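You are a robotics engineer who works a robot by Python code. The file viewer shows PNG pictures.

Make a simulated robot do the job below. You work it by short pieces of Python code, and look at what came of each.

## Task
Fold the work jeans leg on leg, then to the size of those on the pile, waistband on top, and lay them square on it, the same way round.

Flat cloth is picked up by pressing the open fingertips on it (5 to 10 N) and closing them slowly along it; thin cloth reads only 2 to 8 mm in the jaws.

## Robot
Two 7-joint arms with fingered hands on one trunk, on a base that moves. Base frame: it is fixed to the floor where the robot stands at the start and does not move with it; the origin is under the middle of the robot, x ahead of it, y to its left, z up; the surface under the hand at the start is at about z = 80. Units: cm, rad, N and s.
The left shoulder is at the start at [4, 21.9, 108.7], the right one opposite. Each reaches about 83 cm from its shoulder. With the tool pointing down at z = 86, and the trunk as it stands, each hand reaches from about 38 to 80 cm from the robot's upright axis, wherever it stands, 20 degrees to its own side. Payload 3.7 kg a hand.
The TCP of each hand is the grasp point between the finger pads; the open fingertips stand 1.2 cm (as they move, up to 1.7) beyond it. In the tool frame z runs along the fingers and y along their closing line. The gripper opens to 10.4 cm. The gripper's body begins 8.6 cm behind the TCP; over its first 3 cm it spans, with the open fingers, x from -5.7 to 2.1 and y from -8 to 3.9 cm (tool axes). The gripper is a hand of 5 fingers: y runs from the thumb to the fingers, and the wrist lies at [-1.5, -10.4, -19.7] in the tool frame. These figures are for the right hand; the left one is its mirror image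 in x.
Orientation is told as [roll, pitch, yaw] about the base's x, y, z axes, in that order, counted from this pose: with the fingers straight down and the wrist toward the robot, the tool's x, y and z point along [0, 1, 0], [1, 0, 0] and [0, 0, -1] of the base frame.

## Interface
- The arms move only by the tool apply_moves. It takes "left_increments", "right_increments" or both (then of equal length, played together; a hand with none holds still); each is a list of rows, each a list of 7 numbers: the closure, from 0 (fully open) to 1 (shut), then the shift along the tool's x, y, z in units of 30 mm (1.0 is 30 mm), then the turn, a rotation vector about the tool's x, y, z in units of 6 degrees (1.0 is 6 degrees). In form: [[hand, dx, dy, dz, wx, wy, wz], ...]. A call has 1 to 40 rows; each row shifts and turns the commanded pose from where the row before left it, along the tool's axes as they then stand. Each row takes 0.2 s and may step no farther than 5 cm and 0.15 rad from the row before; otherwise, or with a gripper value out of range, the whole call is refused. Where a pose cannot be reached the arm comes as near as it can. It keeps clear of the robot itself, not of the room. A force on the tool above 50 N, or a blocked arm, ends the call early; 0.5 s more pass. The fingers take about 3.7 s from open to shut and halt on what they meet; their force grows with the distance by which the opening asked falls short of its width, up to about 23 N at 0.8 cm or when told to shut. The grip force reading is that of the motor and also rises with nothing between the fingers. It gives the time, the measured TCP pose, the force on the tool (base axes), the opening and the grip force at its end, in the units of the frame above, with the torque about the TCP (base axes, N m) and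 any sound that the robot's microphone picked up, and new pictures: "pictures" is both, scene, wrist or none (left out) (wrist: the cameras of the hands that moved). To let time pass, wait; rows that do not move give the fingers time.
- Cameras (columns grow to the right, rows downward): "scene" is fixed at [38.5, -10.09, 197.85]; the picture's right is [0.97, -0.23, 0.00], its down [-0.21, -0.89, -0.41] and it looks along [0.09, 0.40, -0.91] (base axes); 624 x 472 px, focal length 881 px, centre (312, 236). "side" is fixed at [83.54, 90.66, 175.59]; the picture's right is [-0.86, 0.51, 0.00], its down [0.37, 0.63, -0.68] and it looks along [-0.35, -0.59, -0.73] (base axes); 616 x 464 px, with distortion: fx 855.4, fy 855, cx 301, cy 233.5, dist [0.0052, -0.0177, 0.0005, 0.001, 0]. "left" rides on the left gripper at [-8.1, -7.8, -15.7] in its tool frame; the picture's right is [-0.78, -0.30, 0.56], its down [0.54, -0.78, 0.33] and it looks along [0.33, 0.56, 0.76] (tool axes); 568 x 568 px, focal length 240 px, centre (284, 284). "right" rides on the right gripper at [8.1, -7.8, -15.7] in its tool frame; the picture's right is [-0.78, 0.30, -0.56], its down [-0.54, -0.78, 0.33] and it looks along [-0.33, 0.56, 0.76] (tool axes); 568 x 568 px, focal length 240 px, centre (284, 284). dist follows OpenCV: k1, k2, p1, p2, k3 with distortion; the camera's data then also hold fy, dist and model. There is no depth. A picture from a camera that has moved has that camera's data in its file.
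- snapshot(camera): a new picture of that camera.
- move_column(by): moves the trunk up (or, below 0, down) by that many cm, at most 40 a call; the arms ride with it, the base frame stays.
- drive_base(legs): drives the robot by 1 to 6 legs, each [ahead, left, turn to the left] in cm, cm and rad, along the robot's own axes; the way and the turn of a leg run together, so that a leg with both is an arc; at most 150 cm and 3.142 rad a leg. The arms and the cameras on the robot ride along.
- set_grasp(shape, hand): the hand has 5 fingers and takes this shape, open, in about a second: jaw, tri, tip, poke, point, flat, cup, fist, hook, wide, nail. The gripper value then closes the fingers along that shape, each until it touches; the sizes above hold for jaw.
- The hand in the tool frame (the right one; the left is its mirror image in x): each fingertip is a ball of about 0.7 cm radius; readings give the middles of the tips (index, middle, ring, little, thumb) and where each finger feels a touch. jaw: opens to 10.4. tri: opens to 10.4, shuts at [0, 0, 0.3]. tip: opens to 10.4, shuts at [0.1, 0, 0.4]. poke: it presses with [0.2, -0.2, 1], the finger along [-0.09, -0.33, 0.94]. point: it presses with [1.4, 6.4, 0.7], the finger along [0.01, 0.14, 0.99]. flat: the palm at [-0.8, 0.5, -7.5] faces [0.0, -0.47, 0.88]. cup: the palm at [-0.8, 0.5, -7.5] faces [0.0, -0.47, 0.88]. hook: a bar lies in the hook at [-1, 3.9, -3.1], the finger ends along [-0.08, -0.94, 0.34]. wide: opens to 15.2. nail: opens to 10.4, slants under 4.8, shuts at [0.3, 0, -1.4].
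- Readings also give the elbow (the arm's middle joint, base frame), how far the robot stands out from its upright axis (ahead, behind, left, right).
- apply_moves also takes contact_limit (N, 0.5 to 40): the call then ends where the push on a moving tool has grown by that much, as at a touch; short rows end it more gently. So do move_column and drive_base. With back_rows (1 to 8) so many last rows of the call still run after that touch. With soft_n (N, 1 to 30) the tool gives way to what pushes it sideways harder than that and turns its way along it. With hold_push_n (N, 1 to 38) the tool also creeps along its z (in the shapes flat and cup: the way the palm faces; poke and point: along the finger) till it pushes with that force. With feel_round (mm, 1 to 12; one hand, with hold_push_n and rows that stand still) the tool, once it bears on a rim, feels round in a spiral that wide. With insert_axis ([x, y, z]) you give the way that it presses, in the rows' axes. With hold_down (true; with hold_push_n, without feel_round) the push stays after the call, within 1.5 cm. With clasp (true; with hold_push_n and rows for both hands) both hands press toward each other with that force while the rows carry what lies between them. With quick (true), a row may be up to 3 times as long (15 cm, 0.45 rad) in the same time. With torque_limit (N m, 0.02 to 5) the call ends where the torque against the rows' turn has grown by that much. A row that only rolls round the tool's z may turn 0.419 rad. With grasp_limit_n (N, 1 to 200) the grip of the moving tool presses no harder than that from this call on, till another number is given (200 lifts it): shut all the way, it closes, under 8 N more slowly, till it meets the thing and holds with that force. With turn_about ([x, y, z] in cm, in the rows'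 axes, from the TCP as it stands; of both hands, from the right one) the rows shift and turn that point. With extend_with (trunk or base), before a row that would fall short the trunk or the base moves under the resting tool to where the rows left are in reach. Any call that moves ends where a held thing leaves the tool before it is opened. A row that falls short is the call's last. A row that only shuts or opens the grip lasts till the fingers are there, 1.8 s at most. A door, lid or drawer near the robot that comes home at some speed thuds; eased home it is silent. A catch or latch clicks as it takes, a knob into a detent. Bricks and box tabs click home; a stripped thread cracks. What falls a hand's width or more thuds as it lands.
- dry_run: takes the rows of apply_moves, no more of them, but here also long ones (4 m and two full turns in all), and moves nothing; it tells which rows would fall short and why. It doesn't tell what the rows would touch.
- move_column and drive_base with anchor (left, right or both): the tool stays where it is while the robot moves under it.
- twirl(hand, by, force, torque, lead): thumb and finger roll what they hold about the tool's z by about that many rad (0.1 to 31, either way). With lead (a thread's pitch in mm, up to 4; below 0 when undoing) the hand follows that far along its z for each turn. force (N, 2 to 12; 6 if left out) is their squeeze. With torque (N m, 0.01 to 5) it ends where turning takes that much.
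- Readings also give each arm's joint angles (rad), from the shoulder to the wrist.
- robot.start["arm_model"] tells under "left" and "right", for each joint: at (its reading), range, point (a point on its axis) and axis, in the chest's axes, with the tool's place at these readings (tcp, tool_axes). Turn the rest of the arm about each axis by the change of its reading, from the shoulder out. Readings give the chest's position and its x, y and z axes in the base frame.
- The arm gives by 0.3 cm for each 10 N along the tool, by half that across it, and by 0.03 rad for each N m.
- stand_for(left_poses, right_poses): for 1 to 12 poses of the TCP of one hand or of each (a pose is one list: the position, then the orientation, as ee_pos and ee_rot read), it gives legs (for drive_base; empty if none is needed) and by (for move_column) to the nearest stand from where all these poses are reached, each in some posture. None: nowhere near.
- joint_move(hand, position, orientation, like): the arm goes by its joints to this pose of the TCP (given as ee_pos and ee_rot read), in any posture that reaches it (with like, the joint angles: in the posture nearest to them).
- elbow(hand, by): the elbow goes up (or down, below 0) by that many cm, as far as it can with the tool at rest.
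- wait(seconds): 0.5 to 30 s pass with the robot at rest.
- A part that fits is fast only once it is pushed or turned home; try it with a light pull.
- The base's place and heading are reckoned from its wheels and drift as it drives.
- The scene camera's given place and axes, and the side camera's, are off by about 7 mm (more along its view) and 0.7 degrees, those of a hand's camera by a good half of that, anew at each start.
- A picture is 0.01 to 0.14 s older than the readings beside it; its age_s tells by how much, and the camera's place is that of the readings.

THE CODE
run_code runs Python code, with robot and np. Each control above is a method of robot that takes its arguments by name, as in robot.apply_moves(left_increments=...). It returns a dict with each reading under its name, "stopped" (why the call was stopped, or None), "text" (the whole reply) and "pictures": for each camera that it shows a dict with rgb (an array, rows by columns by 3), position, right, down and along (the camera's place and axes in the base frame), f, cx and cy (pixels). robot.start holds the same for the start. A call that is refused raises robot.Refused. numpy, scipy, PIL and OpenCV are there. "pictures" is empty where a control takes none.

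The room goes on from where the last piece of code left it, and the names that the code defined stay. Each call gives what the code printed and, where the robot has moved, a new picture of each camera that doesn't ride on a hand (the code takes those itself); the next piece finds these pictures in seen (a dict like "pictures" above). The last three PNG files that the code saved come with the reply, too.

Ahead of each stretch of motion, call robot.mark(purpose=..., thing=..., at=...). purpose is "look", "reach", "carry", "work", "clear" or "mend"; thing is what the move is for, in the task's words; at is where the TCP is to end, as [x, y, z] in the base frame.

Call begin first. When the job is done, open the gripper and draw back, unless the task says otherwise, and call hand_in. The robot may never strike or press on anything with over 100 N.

Request:
begin()

```text
The code runs in /workdir/runs/start0.
clock: 0.0
left_ee_pos: [31.96, 35.46, 111.59]
left_ee_rot: [0.004, 0.003, -0.007]
left_ft_force: [0.0, 0.0, 0.0]
left_ft_torque: [0.0, 0.0, 0.0]
left_grip_width: 10.36
left_gripper_force: 0.1
left_shape: jaw
left_fingertips: [[-0.6, 5.77, 0.29], [1.16, 5.82, 0.37], [2.81, 5.94, -0.06], [4.24, 5.67, -1.89], [0.03, -5.89, 0.23]]
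left_joint angles: [0.447, 1.773, 0.365, 2.161, 1.827, -1.595, 0.641]
left_elbow: [2.58, 52.81, 115.81]
right_ee_pos: [42.07, 4.94, 104.99]
right_ee_rot: [0.002, 0.011, 0.0]
right_ft_force: [0.0, 0.0, 0.0]
right_ft_torque: [0.0, 0.0, 0.0]
right_grip_width: 10.37
right_gripper_force: 0.0
right_shape: jaw
right_fingertips: [[0.65, 5.77, 0.29], [-1.01, 5.92, 0.39], [-2.8, 5.82, -0.01], [-4.21, 5.7, -1.89], [0.02, -5.86, 0.2]]
right_joint angles: [1.977, 0.188, -1.442, 1.813, -1.772, 1.702, -1.545]
right_elbow: [32.91, -25.91, 121.42]
trunk travel left (down, up): [-32.4, 14.8]
robot x, y, heading: [-0.13, 0.03, 0.003]
stands out: [50.0, 39.0, 60.0, 31.0]
chest position: [0.09, 0.22, 108.6]
chest axes: [[1.0, 0.0, -0.0007], [0.0, 1.0, -0.0019], [0.0007, 0.0019, 1.0]]
at 0 s; pictures: scene, side
```

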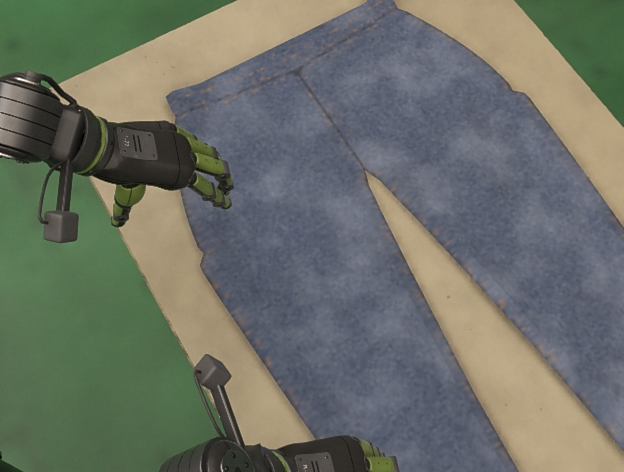

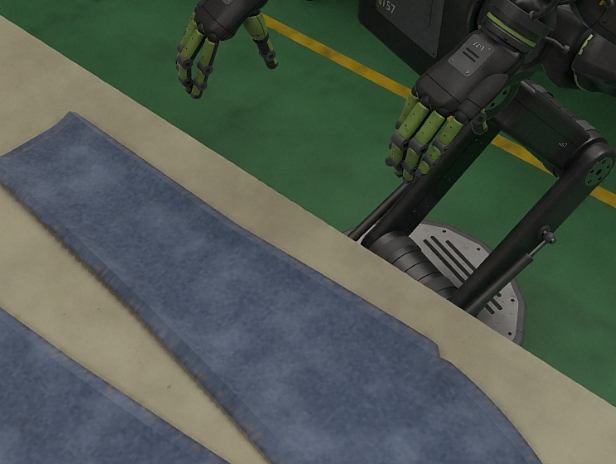

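```python
import numpy as np
from PIL import Image
print(robot.start.keys())
print(robot.start['text'][:3000])
print(robot.start['arm_model'])
S={}
for c in ['scene','side','left','right']:
    r=robot.snapshot(camera=c)
    print(r.keys())
    p=r['pictures'][c]
    S[c]=p
    print(c,{k:v for k,v in p.items() if k!='rgb'})
Image.fromarray(S['left']['rgb']).resize((1136,1136),Image.LANCZOS).save('l.png')
Image.fromarray(S['right']['rgb']).resize((1136,1136),Image.LANCZOS).save('r.png')
```

```text
dict_keys(['stopped', 'text', 'clock', 'left_ee_pos', 'left_ee_rot', 'left_ft_force', 'left_ft_torque', 'left_grip_width', 'left_gripper_force', 'left_shape', 'left_fingertips', 'left_joint angles', 'left_elbow', 'right_ee_pos', 'right_ee_rot', 'right_ft_force', 'right_ft_torque', 'right_grip_width', 'right_gripper_force', 'right_shape', 'right_fingertips', 'right_joint angles', 'right_elbow', 'trunk travel left (down, up)', 'robot x, y, heading', 'stands out', 'chest position', 'chest axes', 'pictures', 'arm_model'])
clock: 0.0
left_ee_pos: [31.96, 35.46, 111.59]
left_ee_rot: [0.004, 0.003, -0.007]
left_ft_force: [0.0, 0.0, 0.0]
left_ft_torque: [0.0, 0.0, 0.0]
left_grip_width: 10.36
left_gripper_force: 0.1
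left_shape: jaw
left_fingertips: [[-0.6, 5.77, 0.29], [1.16, 5.82, 0.37], [2.81, 5.94, -0.06], [4.24, 5.67, -1.89], [0.03, -5.89, 0.23]]
left_joint angles: [0.447, 1.773, 0.365, 2.161, 1.827, -1.595, 0.641]
left_elbow: [2.58, 52.81, 115.81]
right_ee_pos: [42.07, 4.94, 104.99]
right_ee_rot: [0.002, 0.011, 0.0]
right_ft_force: [0.0, 0.0, 0.0]
right_ft_torque: [0.0, 0.0, 0.0]
right_grip_width: 10.37
right_gripper_force: 0.0
right_shape: jaw
right_fingertips: [[0.65, 5.77, 0.29], [-1.01, 5.92, 0.39], [-2.8, 5.82, -0.01], [-4.21, 5.7, -1.89], [0.02, -5.86, 0.2]]
right_joint angles: [1.977, 0.188, -1.442, 1.813, -1.772, 1.702, -1.545]
right_elbow: [32.91, -25.91, 121.42]
trunk travel left (down, up): [-32.4, 14.8]
robot x, y, heading: [-0.13, 0.03, 0.003]
stands out: [50.0, 39.0, 60.0, 31.0]
chest position: [0.09, 0.22, 108.6]
chest axes: [[1.0, 0.0, -0.0007], [0.0, 1.0, -0.0019], [0.0007, 0.0019, 1.0]]
{'left': {'at': [0.44715, 1.77256, 0.36495, 2.16072, 1.82666, -1.59471, 0.64036], 'range': [[-1.15192, 2.96706], [-0.40143, 2.56563], [-2.56563, 2.56563], [0.03491, 2.51327], [-2.86234, 2.86234], [-2.00713, 2.00713], [-3.00197, 3.00197]], 'point': [[3.92, 14.85, 0.09], [3.92, 21.7, 0.1], [3.1, 31.02, 1.84], [2.55, 52.62, 7.33], [9.0, 48.5, 13.09], [21.39, 36.45, 22.97], [24.69, 36.45, 18.58]], 'axis': [[0.0, -1.0, -0.0019], [0.9014, -0.0008, 0.4331], [0.0868, -0.9794, -0.1825], [0.7181, 0.1885, -0.67], [-0.6221, 0.6054, -0.4965], [-0.4835, -0.7958, -0.3645], [-0.6007, -0.0012, 0.7995]], 'slides': [False, False, False, False, False, False, False], 'tcp': [31.8, 35.01, 3.22], 'tool_axes': [[0.0073, 0.9999, 0.0071], [1.0, -0.0073, -0.0015], [-0.0014, 0.0071, -1.0]]}, 'right': {'at': [1.97676, 0.18902, -1.44199, 1.81375, -1.77186, 1.70239, -1.54392], 'range': [[-1.15192, 2.96706],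 [-0.40143, 2.56563], [-2.56563, 2.56563], [0.03491, 2.51327], [-2.86234, 2.86234], [-2.00713, 2.00713], [-3.00197, 3.00197]], 'point': [[3.92, -15.27, 0.03], [3.92, -22.12, 0.02], [12.51, -23.92, 3.71], [32.78, -26.16, 12.72], [33.65, -16.78, 14.45], [31.65, 2.94, 16.33], [34.93, 2.97, 11.91]], 'axis': [[0.0, -1.0, -0.0019], [0.3956, 0.0018, -0.9184], [0.9021, -0.1887, 0.3882], [-0.4145, -0.1279, 0.901], [-0.1001, 0.9905, 0.0945], [-0.8036, -0.0245, -0.5947], [0.5948, 0.0044, -0.8039]], 'slides': [False, False, False, False, False, False, False], 'tcp': [41.92, 4.55, -3.47], 'tool_axes': [[-0.0006, 1.0, 0.005], [1.0, 0.0007, -0.0088], [-0.0088, 0.005, -0.9999]]}}
dict_keys(['stopped', 'text', 'taken', 'pictures'])
scene {'position': array([ 38.5 , -10.09, 197.85]), 'right': array([ 0.9733, -0.2295,  0.    ]), 'down': array([-0.2096, -0.8888, -0.4077]), 'along': array([ 0.0936,  0.3968, -0.9131]), 'f': 880.8, 'cx': 312.0, 'cy': 236.0, 'age_s': 0.077}
dict_keys(['stopped', 'text', 'taken', 'pictures'])
side {'position': array([ 83.54,  90.66, 175.59]), 'right': array([-0.8607,  0.5092,  0.    ]), 'down': array([ 0.3723,  0.6293, -0.6822]), 'along': array([-0.3473, -0.5871, -0.7312]), 'f': 855.4, 'cx': 301.0, 'cy': 233.5, 'fy': 855.0, 'dist': array([ 0.0052, -0.0177,  0.0005,  0.001 ,  0.    ]), 'model': 'radial', 'age_s': 0.097}
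dict_keys(['stopped', 'text', 'taken', 'pictures'])
left {'position': array([ 24.12,  27.31, 127.39]), 'right': array([-0.3033, -0.7727, -0.5576]), 'down': array([-0.774 ,  0.5412, -0.3288]), 'along': array([ 0.5558,  0.3318, -0.7623]), 'f': 239.7, 'cx': 284.0, 'cy': 284.0, 'age_s': 0.088}
dict_keys(['stopped', 'text', 'taken', 'pictures'])
right {'position': array([ 34.65,  13.07, 120.84]), 'right': array([ 0.3023, -0.776 ,  0.5535]), 'down': array([-0.7798, -0.5353, -0.3245]), 'along': array([ 0.5481, -0.3335, -0.767 ]), 'f': 239.7, 'cx': 284.0, 'cy': 284.0, 'age_s': 0.071}
at 0 s; pictures: l.png, r.png
```

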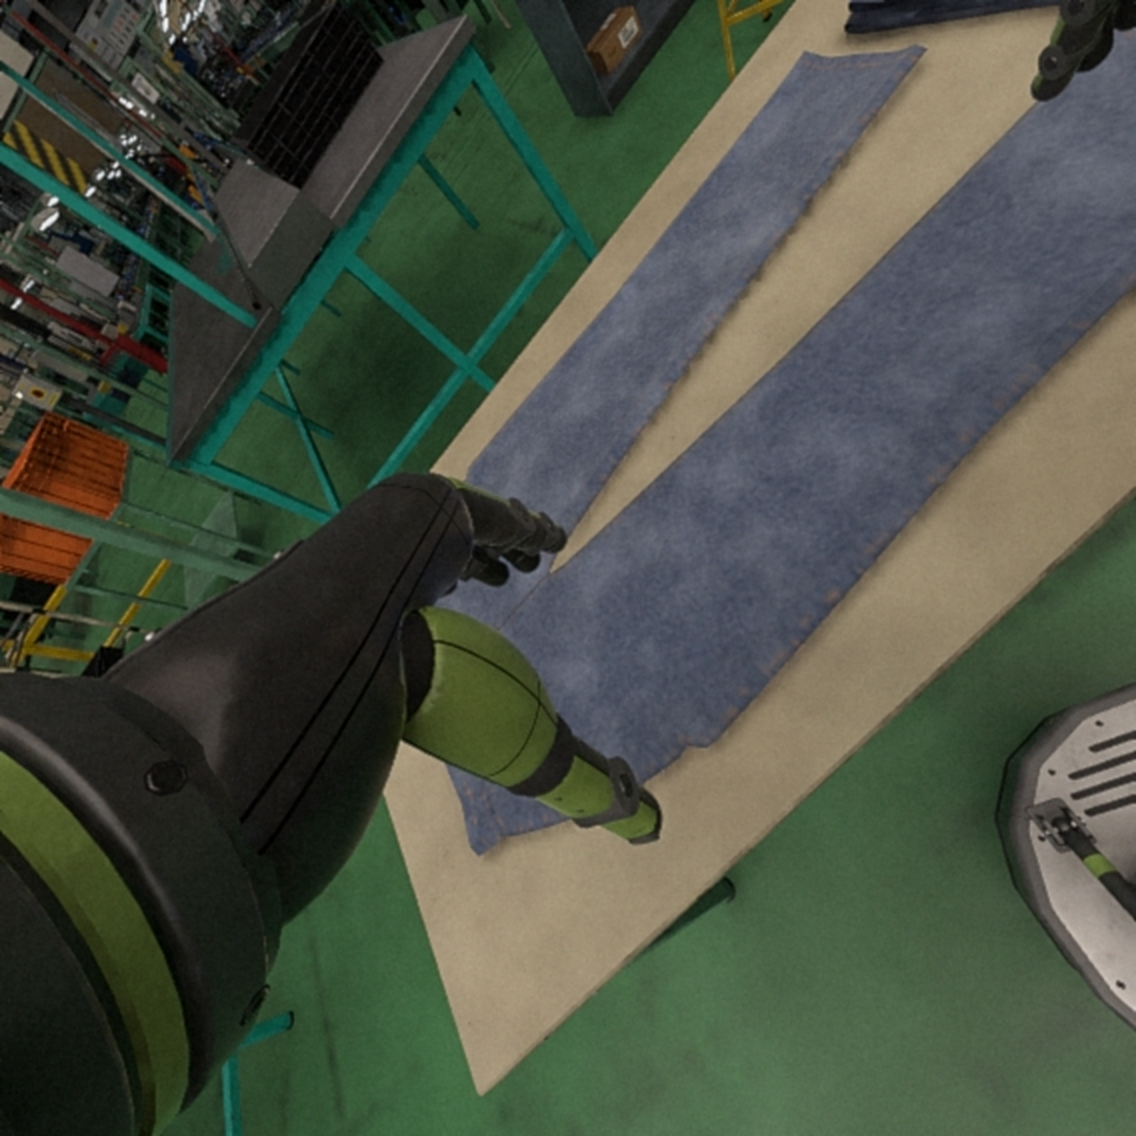

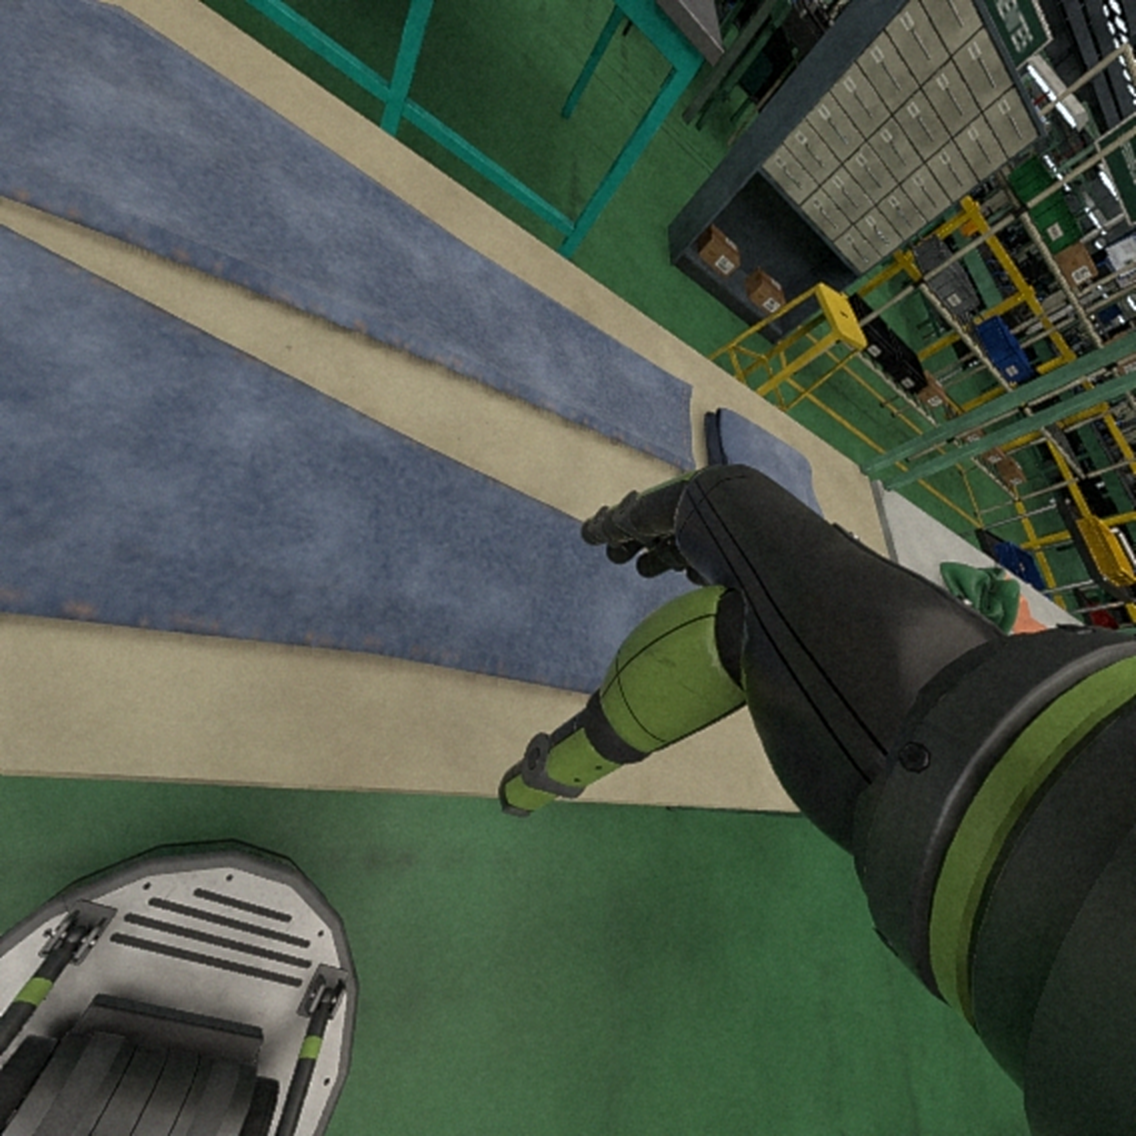

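```python
import cv2
from PIL import ImageDraw
def proj(p,P):
    P=np.asarray(P,float); d=P-p['position']
    x=d@p['right']; y=d@p['down']; z=d@p['along']
    zz=np.where(z>1e-3,z,np.nan)
    x=x/zz;y=y/zz
    if 'dist' in p:
        k1,k2,p1,p2,k3=p['dist']; r2=x*x+y*y
        s=1+k1*r2+k2*r2**2+k3*r2**3
        x,y=x*s+2*p1*x*y+p2*(r2+2*x*x), y*s+p1*(r2+2*y*y)+2*p2*x*y
    return np.stack([p['cx']+p['f']*x,p['cy']+p.get('fy',p['f'])*y],-1)
def ray(p,u,v):
    x=(u-p['cx'])/p['f']; y=(v-p['cy'])/p.get('fy',p['f'])
    if 'dist' in p:
        K=np.array([[p['f'],0,p['cx']],[0,p['fy'],p['cy']],[0,0,1.]])
        x,y=cv2.undistortPoints(np.array([[[u,v]]],float),K,np.array(p['dist']))[0,0]
    d=p['right']*x+p['down']*y+p['along']
    return d/np.linalg.norm(d)
def bp(p,u,v,z=80):
    d=ray(p,u,v); t=(z-p['position'][2])/d[2]
    return p['position']+t*d
def tri(obs):
    A=np.zeros((3,3));b=np.zeros(3)
    for p,u,v in obs:
        d=ray(p,u,v);M=np.eye(3)-np.outer(d,d);A+=M;b+=M@p['position']
    X=np.linalg.solve(A,b)
    return X,[np.round(proj(p,X)-[u,v],1) for p,u,v in obs]
def ortho(p,xr=(10,130),yr=(-110,80),s=6,z=80,grid=10,name=None):
    # image: right = -y , up = +x
    ys=yr[1]-(np.arange(int((yr[1]-yr[0])*s))+.5)/s
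    xs=xr[1]-(np.arange(int((xr[1]-xr[0])*s))+.5)/s
    Y,X=np.meshgrid(ys,xs)
    uv=proj(p,np.stack([X,Y,np.full_like(X,z)],-1))
    uv=np.nan_to_num(uv,nan=-10).astype(np.float32)
    im=cv2.remap(p['rgb'],uv[...,0]-.5,uv[...,1]-.5,cv2.INTER_CUBIC)
    I=Image.fromarray(im)
    if grid:
        D=ImageDraw.Draw(I,'RGBA')
        for x in np.arange(np.ceil(xr[0]/grid)*grid,xr[1],grid):
            r=(xr[1]-x)*s; D.line([(0,r),(I.width,r)],fill=(255,255,255,70)); D.text((2,r),str(int(x)),fill=(255,255,0))
        for y in np.arange(np.ceil(yr[0]/grid)*grid,yr[1],grid):
            c=(yr[1]-y)*s; D.line([(c,0),(c,I.height)],fill=(255,255,255,70)); D.text((c+2,2),str(int(y)),fill=(255,255,0))
    if name: I.save(name)
    return I
a=ortho(S['scene']);b=ortho(S['side'])
W=Image.new('RGB',(a.width,a.height*2));W.paste(a,(0,0));W.paste(b,(0,a.height));W.save('o1.png')
ortho(S['left'],name='o2.png');ortho(S['right'],name='o3.png')
```

```text
at 0 s; pictures: o1.png, o2.png, o3.png
```

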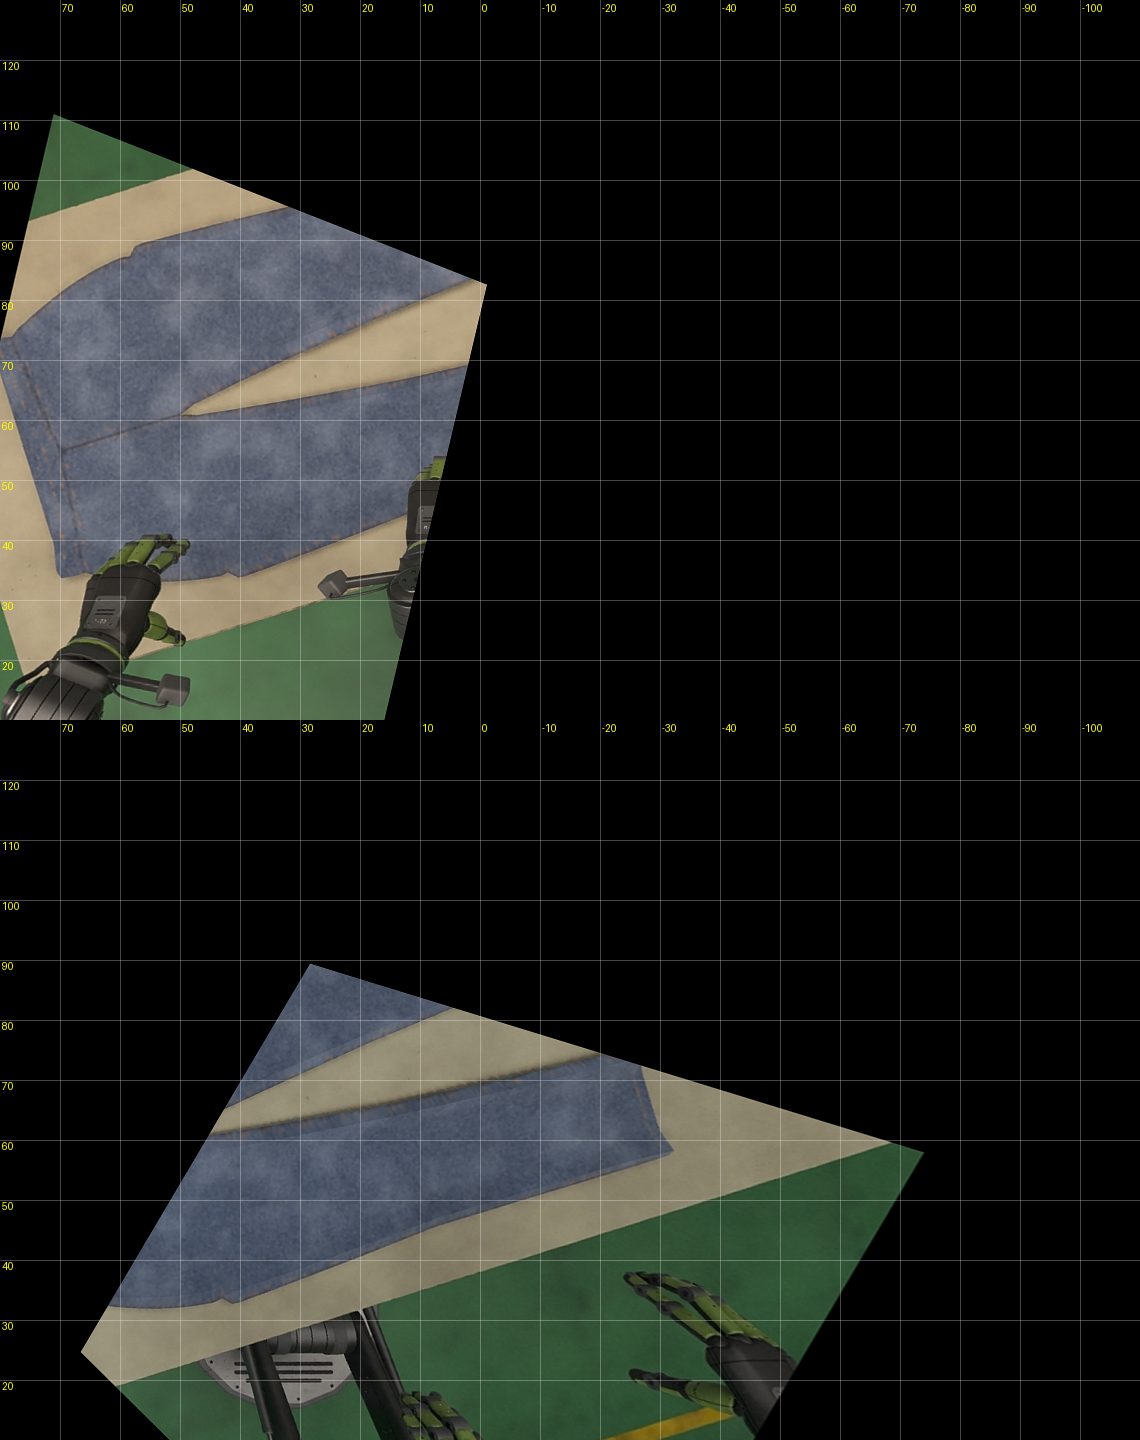

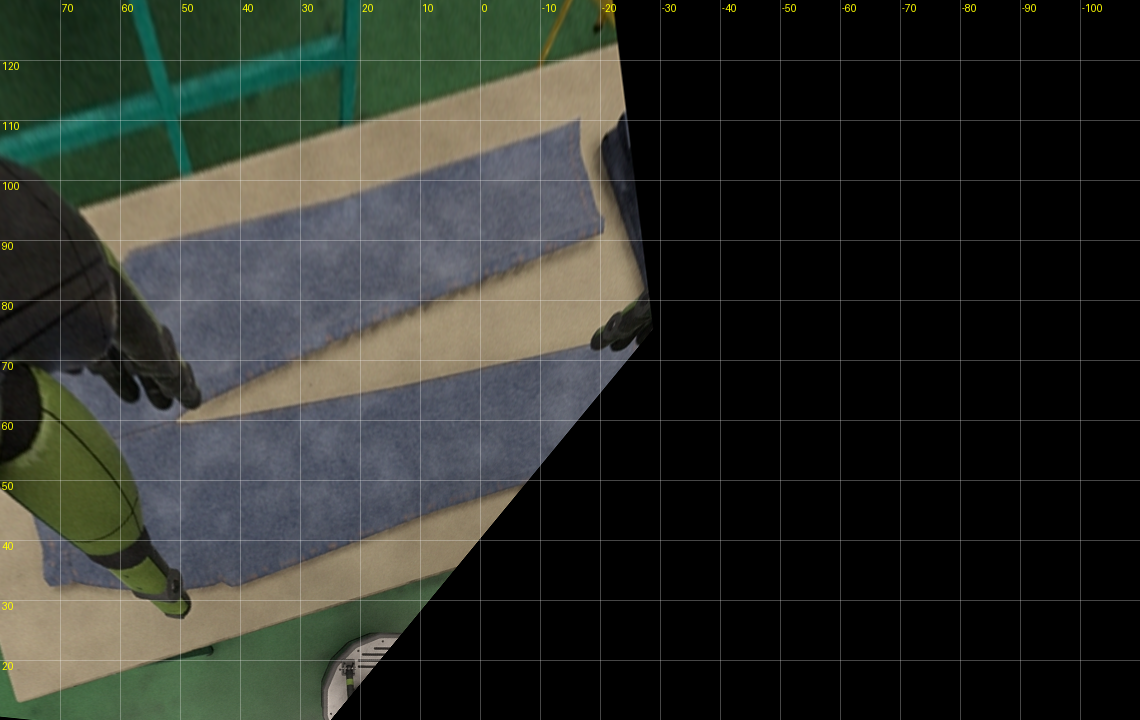

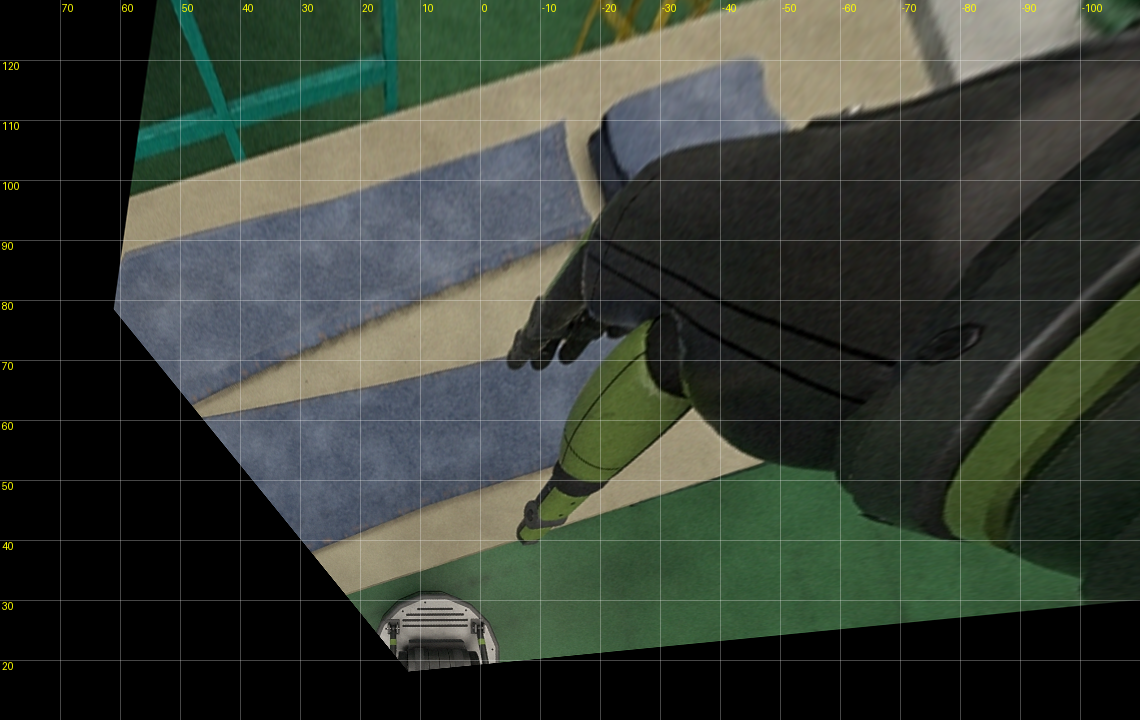

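```python
def snap(c,n=6):
    acc=None
    for i in range(n):
        p=robot.snapshot(camera=c)['pictures'][c]
        acc=p['rgb'].astype(float) if acc is None else acc+p['rgb']
    p=dict(p);p['rgb']=np.clip(acc/n+.5,0,255).astype(np.uint8)
    return p
def crop(p,box,k=4,name=None,gain=1.0):
    I=Image.fromarray(np.clip(p['rgb']*gain,0,255).astype(np.uint8)).crop(box); I=I.resize((int(I.width*k),int(I.height*k)),Image.BICUBIC)
    if name:I.save(name)
    return I
S0={c:snap(c) for c in ['scene','side','left','right']}
crop(S0['scene'],(0,0,624,472),2,'a.png',1.2)
crop(S0['side'],(0,0,616,464),2,'b.png',1.5)
A=crop(S0['right'],(310,160,470,300),6,gain=1.3);B=crop(S0['left'],(380,0,568,70),5,gain=1.5)
W=Image.new('RGB',(960,A.height+B.height));W.paste(A,(0,0));W.paste(B,(0,A.height));W.save('c.png')
```

```text
at 0 s; pictures: a.png, b.png, c.png
```

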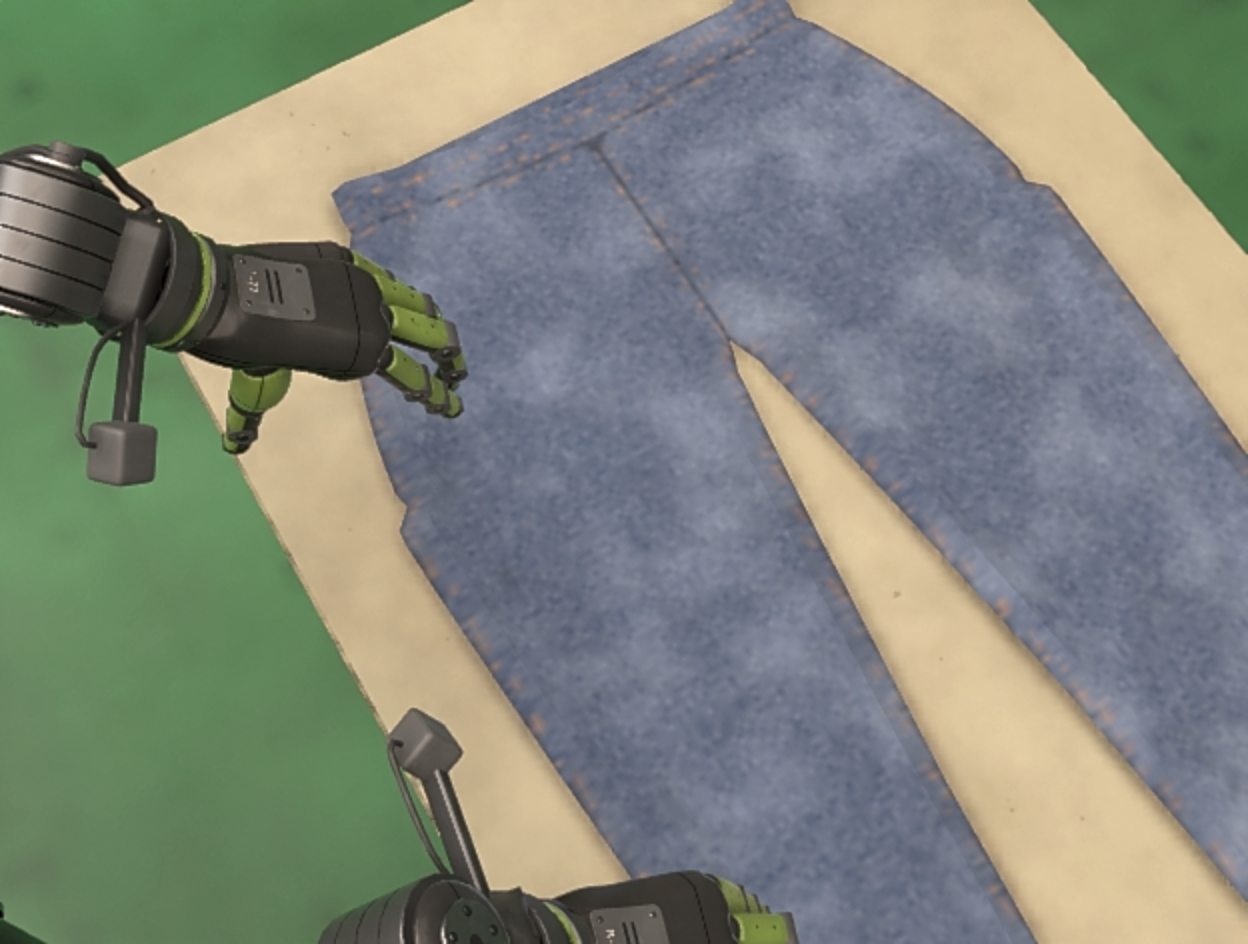

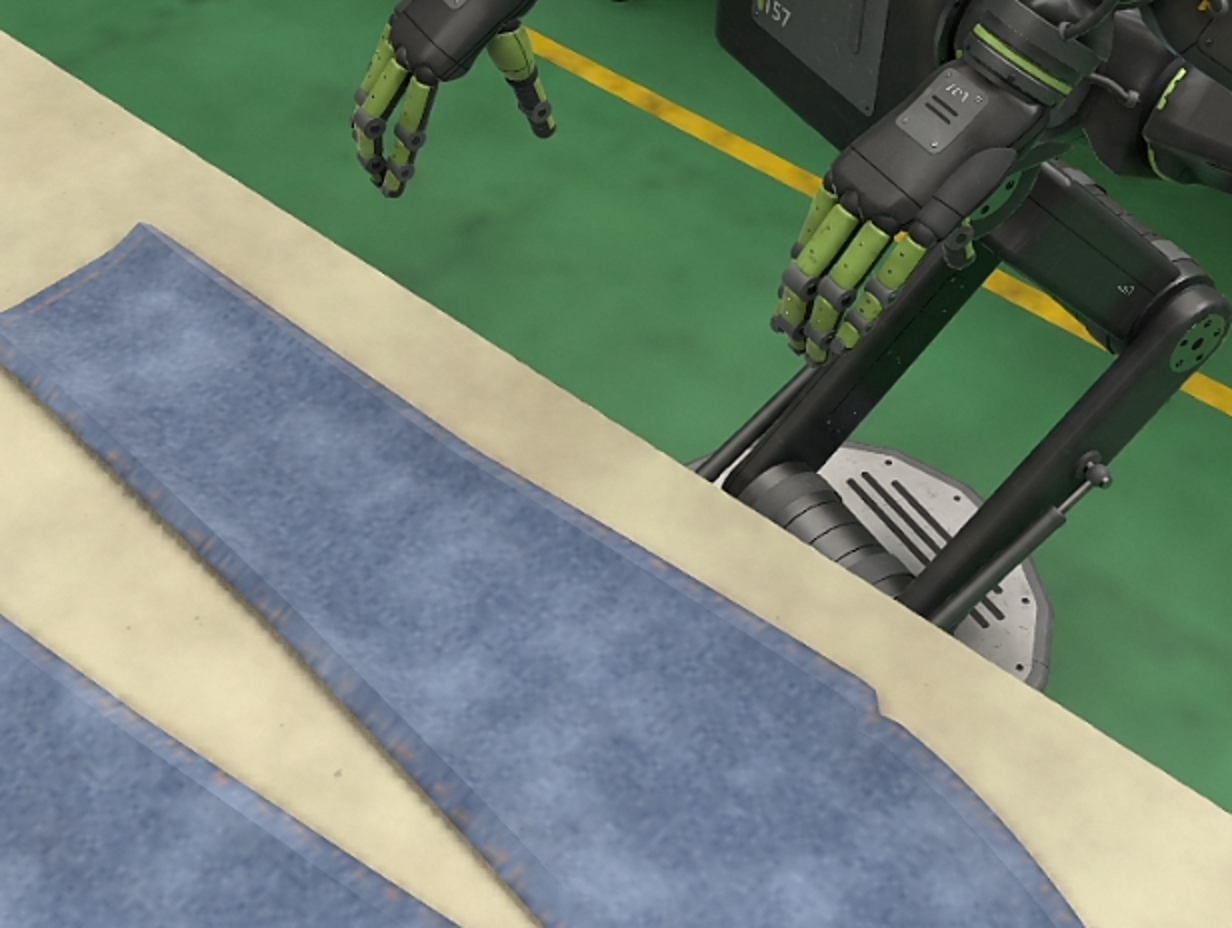

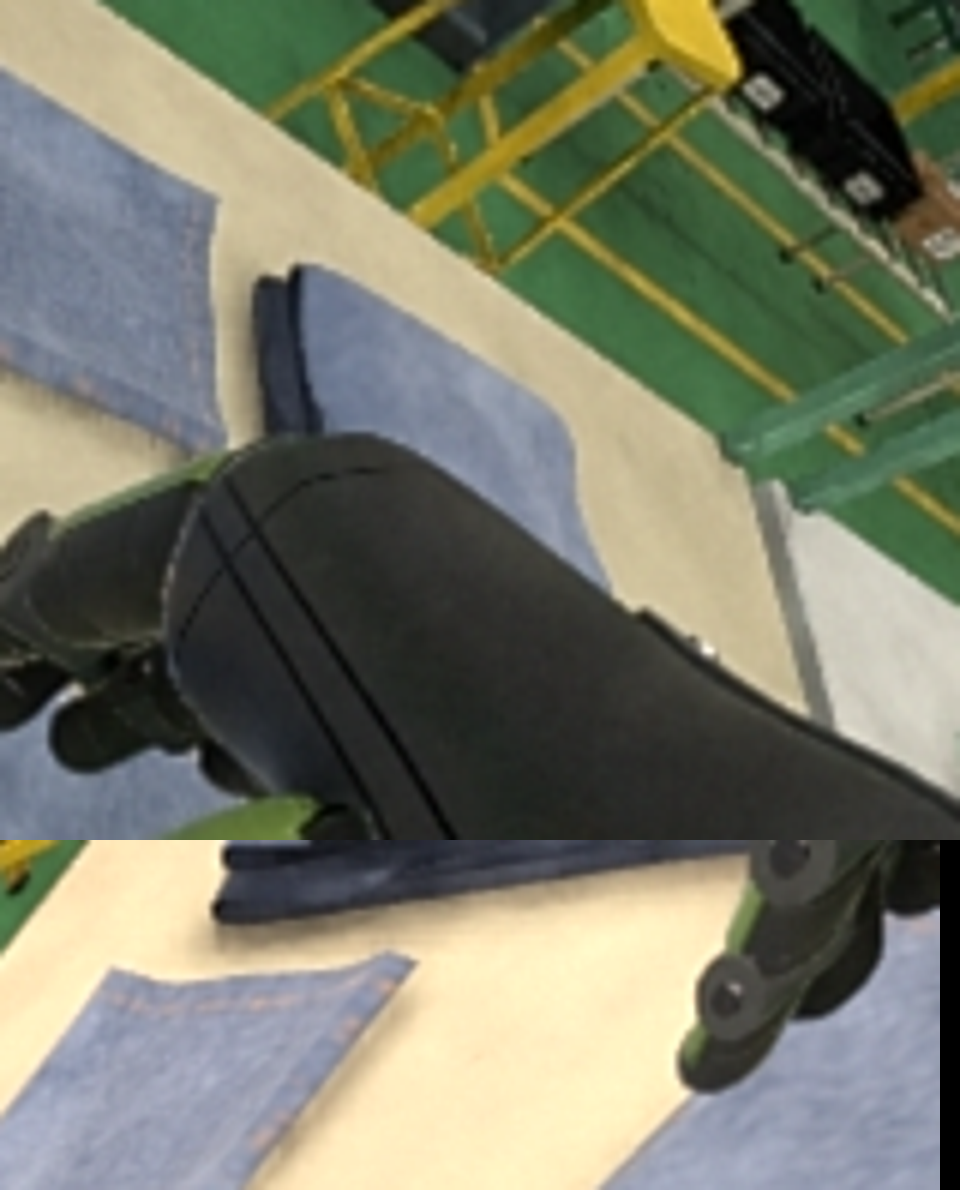

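```python
sc,sd,L,R=S0['scene'],S0['side'],S0['left'],S0['right']
print('speck',tri([(sc,896.5/2,594/2),(sd,338/2,773/2),(R,289/2,347/2)]))
print('notch',tri([(sc,402/2,537/2),(sd,873/2,688/2),(L,708/2,746/2)]))
print('crotch',tri([(sc,731/2,343/2),(L,551/2,573/2)]))
print('waist near',tri([(sc,333/2,193/2),(L,480/2,855/2)]))
print('far hem outer',tri([(R,310+218/6,160+202/6),(L,380+112/5,(969-840)/5)]))
print('far hem inner',tri([(R,310+226/6,160+448/6),(L,380+416/5,(963-840)/5)]))
for nm,p,pts in [('side',sd,[(0,15),(616,407)]),('L',L,[(241,547),(568,245)]),('R',R,[(0,387),(398,406)]),('sc',sc,[(90,178),(195,368)]),('Lfar',L,[(216,235),(398,0)]),('Rfar',R,[(100,0),(430,233)])]:
    a,b=[bp(p,*q) for q in pts]
    d=b-a
    print(nm,a.round(1),b.round(1),np.degrees(np.arctan(d[0]/-d[1])))
```

```text
speck (array([67.03543628, 28.37302064, 79.45135876]), [array([-3.9, -4.4]), array([-1. ,  0.8]), array([4.5, 2.4])])
notch (array([32.87946443, 40.79637423, 79.32986597]), [array([-7.1, -3.1]), array([-2.5,  2.1]), array([ 1.5, -3.9])])
crotch (array([61.47237226, 51.414783  , 77.33033425]), [array([-0.3, -2.2]), array([ 1.2, -0.4])])
waist near (array([33.05661767, 71.24002743, 79.18020636]), [array([-5.1, -3.6]), array([ 2.4, -4.2])])
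far hem outer (array([94.20645903, -8.4930045 , 88.59436518]), [array([ 0.4, -0.4]), array([0.2, 0.6])])
far hem inner (array([76.37571906, -9.76903186, 91.04670933]), [array([-1.4,  1.5]), array([-0.9, -2.5])])
side [ 59.6 -68.6  80. ] [18.9 60.7 80. ] 17.49530242270306
L [13.  76.6 80. ] [35.3  4.1 80. ] 17.035632244039117
R [30.9 22.4 80. ] [ 52.7 -46.5  80. ] 17.57676155891278
sc [20.2 58.1 80. ] [30.4 25.5 80. ] 17.37749594905959
Lfar [94.7 66.2 80. ] [122.8 -23.   80. ] 17.48215178631633
Rfar [97.4 58.4 80. ] [136.3 -65.3  80. ] 17.473184423153704
at 0 s; pictures: none, as the robot has not moved
```

```python
TH=np.radians(17.4)
Rz=lambda a:np.array([[np.cos(a),-np.sin(a),0],[np.sin(a),np.cos(a),0],[0,0,1]])
RT=Rz(TH)
T2B=lambda P:np.asarray(P,float)@RT.T
B2T=lambda P:np.asarray(P,float)@RT
def orthoT(p,ur=(30,120),vr=(-105,75),s=6,z=80,grid=10,name=None,gain=1.2,raw=False):
    vs=vr[1]-(np.arange(int((vr[1]-vr[0])*s))+.5)/s
    us=ur[1]-(np.arange(int((ur[1]-ur[0])*s))+.5)/s
    V,U=np.meshgrid(vs,us)
    uv=proj(p,T2B(np.stack([U,V,np.full_like(U,z)],-1)))
    uv=np.nan_to_num(uv,nan=-10).clip(-1e4,1e4).astype(np.float32)
    im=cv2.remap(p['rgb'],uv[...,0]-.5,uv[...,1]-.5,cv2.INTER_CUBIC)
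    if raw: return im
    I=Image.fromarray(np.clip(im*gain,0,255).astype(np.uint8))
    if grid:
        D=ImageDraw.Draw(I,'RGBA')
        for x in np.arange(np.ceil(ur[0]/grid)*grid,ur[1],grid):
            r=(ur[1]-x)*s; D.line([(0,r),(I.width,r)],fill=(255,255,255,60)); D.text((2,r),str(int(x)),fill=(255,255,0))
        for y in np.arange(np.ceil(vr[0]/grid)*grid,vr[1],grid):
            c=(vr[1]-y)*s; D.line([(c,0),(c,I.height)],fill=(255,255,255,60)); D.text((c+2,2),str(int(y)),fill=(255,255,0))
    if name: I.save(name)
    return I
def vstack(ims,name):
    W=Image.new('RGB',(max(i.width for i in ims),sum(i.height for i in ims)));y=0
    for i in ims: W.paste(i,(0,y));y+=i.height
    W.save(name)
def hstack(ims,name):
    W=Image.new('RGB',(sum(i.width for i in ims),max(i.height for i in ims)));x=0
    for i in ims: W.paste(i,(x,0));x+=i.width
    W.save(name)
vstack([orthoT(sc,s=7,vr=(-115,75)),orthoT(sd,s=7,vr=(-115,75))],'a.png')
vstack([orthoT(L,s=7,vr=(-115,75)),orthoT(R,s=7,vr=(-115,75))],'b.png')
```

```text
at 0 s; pictures: a.png, b.png
```

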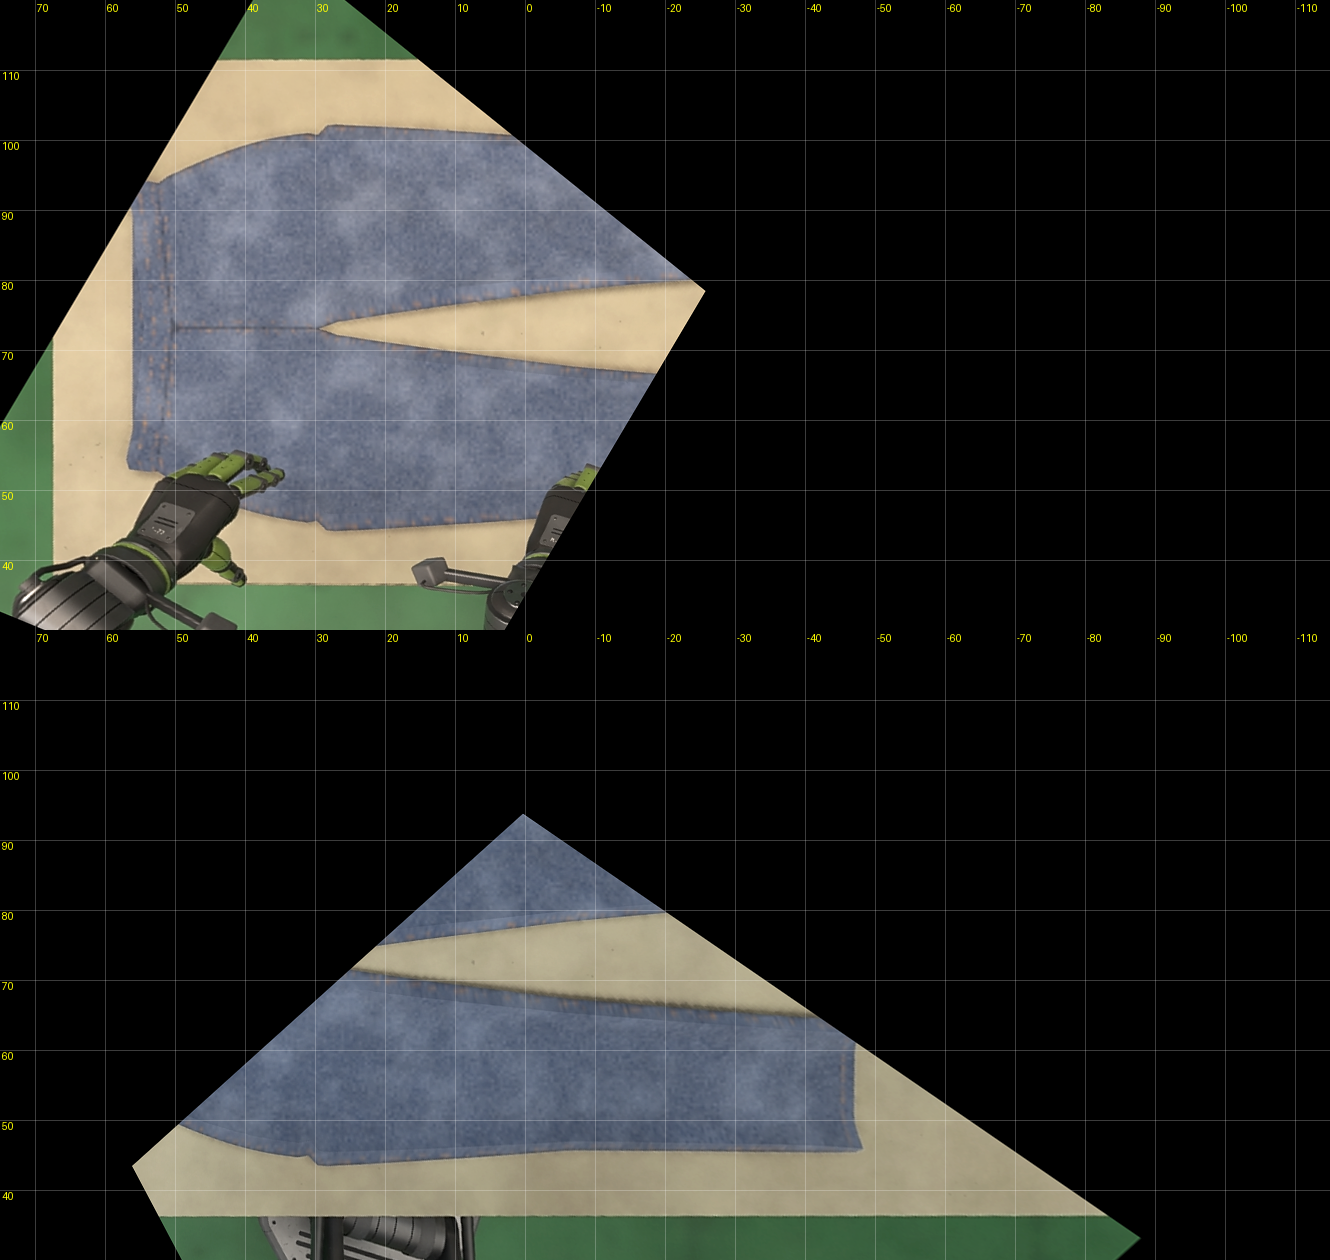

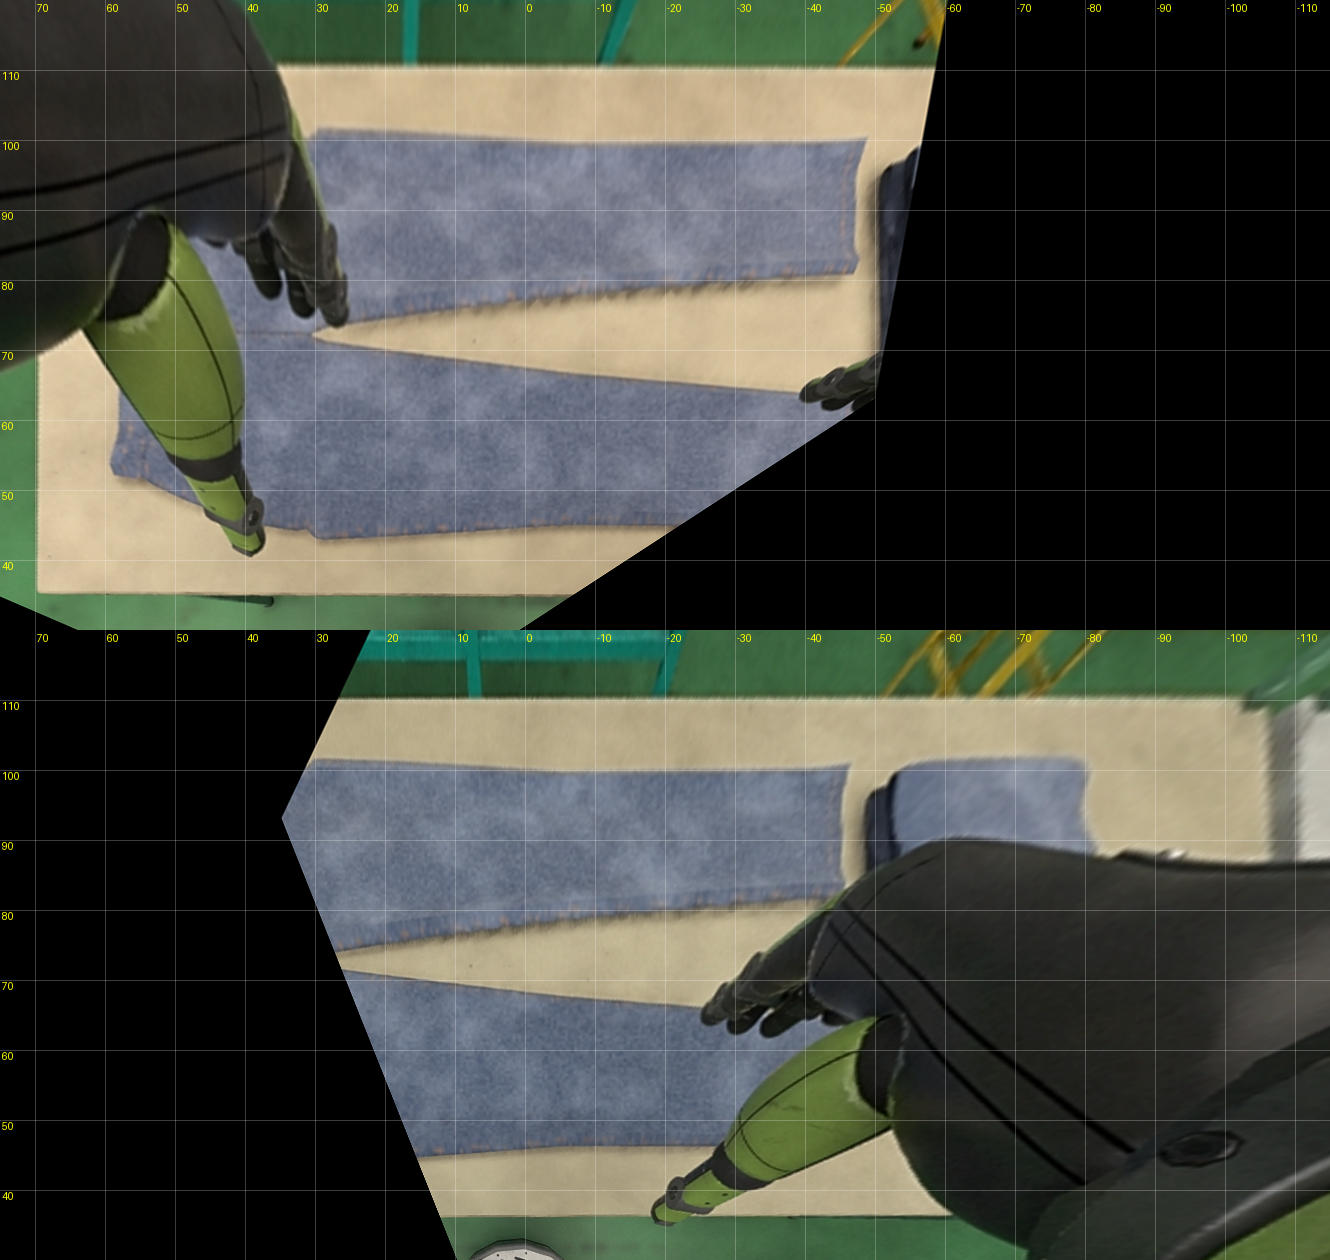

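```python
from scipy.spatial.transform import Rotation as Rot
R0=np.array([[0,1,0],[1,0,0],[0,0,-1.]]).T
def rpy2R(r): return Rot.from_euler('xyz',r).as_matrix()@R0
def R2rpy(Rm): return Rot.from_matrix(Rm@R0.T).as_euler('xyz')
# tool orientation in table frame: yaw (deg, about up), tilt (deg, + = fingers point ahead of the hand), roll
def ori(yaw=0,tilt=0,roll=0):
    return RT@Rz(np.radians(yaw))@Rot.from_euler('y',-np.radians(tilt)).as_matrix()@Rot.from_euler('x',np.radians(roll)).as_matrix()@R0
def pose(u,v,z,yaw=0,tilt=0,roll=0):
    return list(map(float,T2B([u,v,z])))+list(map(float,R2rpy(ori(yaw,tilt,roll))))
# table leg foot, chest
print('leg foot',B2T(bp(L,730/2,888/2,0)))
for px in [(358,22),(415,72),(437,55),(376,12),(400,10)]:
    d=ray(sd,*px)
    print(px,[ (sd['position']+d*(yy-sd['position'][1])/d[1]).round(1) for yy in (-10,0,10)])
print('base front',[ bp(R,230/2,842/2,z).round(1) for z in (15,25,35)],[bp(L,1000/2,810/2,z).round(1) for z in (15,25,35)])
for tilt in (0,15,30):
    r=robot.stand_for(left_poses=[pose(92,53,81,0,tilt),pose(55,53,83,0,30)],right_poses=[pose(99,-43,81,0,tilt),pose(48,-43,83,0,30)])
    print(tilt,r)
```

```text
leg foot [ 3.86649304e+01  6.57792712e+01 -1.42108547e-14]
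(358, 22) [array([ 13. , -10. ,  95.7]), array([ 20. ,   0. , 103.7]), array([ 27. ,  10. , 111.6])]
(415, 72) [array([ -0.4, -10. ,  80.6]), array([ 7.9,  0. , 90. ]), array([16.3, 10. , 99.5])]
(437, 55) [array([ -5.1, -10. ,  82.6]), array([ 3.7,  0. , 91.9]), array([ 12.5,  10. , 101.1])]
(376, 12) [array([  9.5, -10. ,  96.5]), array([ 16.8,   0. , 104.3]), array([ 24.2,  10. , 112.2])]
(400, 10) [array([  4.5, -10. ,  95.2]), array([ 12.3,   0. , 103.2]), array([ 20.2,  10. , 111.2])]
base front [array([25.9,  5.8, 15. ]), array([26.7,  6.5, 25. ]), array([27.6,  7.2, 35. ])] [array([15.6, 20.1, 15. ]), array([16.4, 20.8, 25. ]), array([17.1, 21.4, 35. ])]
0 {'stopped': None, 'text': 'legs: [[37.5, 15.0, 0.0], [0.0, 0.0, 0.262]]\nby: 10.0', 'legs': [[37.5, 15.0, 0.0], [0.0, 0.0, 0.262]], 'by': 10.0, 'pictures': {}}
15 {'stopped': None, 'text': 'legs: [[37.5, 15.0, 0.0], [0.0, 0.0, 0.262]]\nby: 10.0', 'legs': [[37.5, 15.0, 0.0], [0.0, 0.0, 0.262]], 'by': 10.0, 'pictures': {}}
30 {'stopped': None, 'text': 'legs: [[37.5, 15.0, 0.0], [0.0, 0.0, 0.262]]\nby: 10.0', 'legs': [[37.5, 15.0, 0.0], [0.0, 0.0, 0.262]], 'by': 10.0, 'pictures': {}}
at 0 s; pictures: scene, side
```

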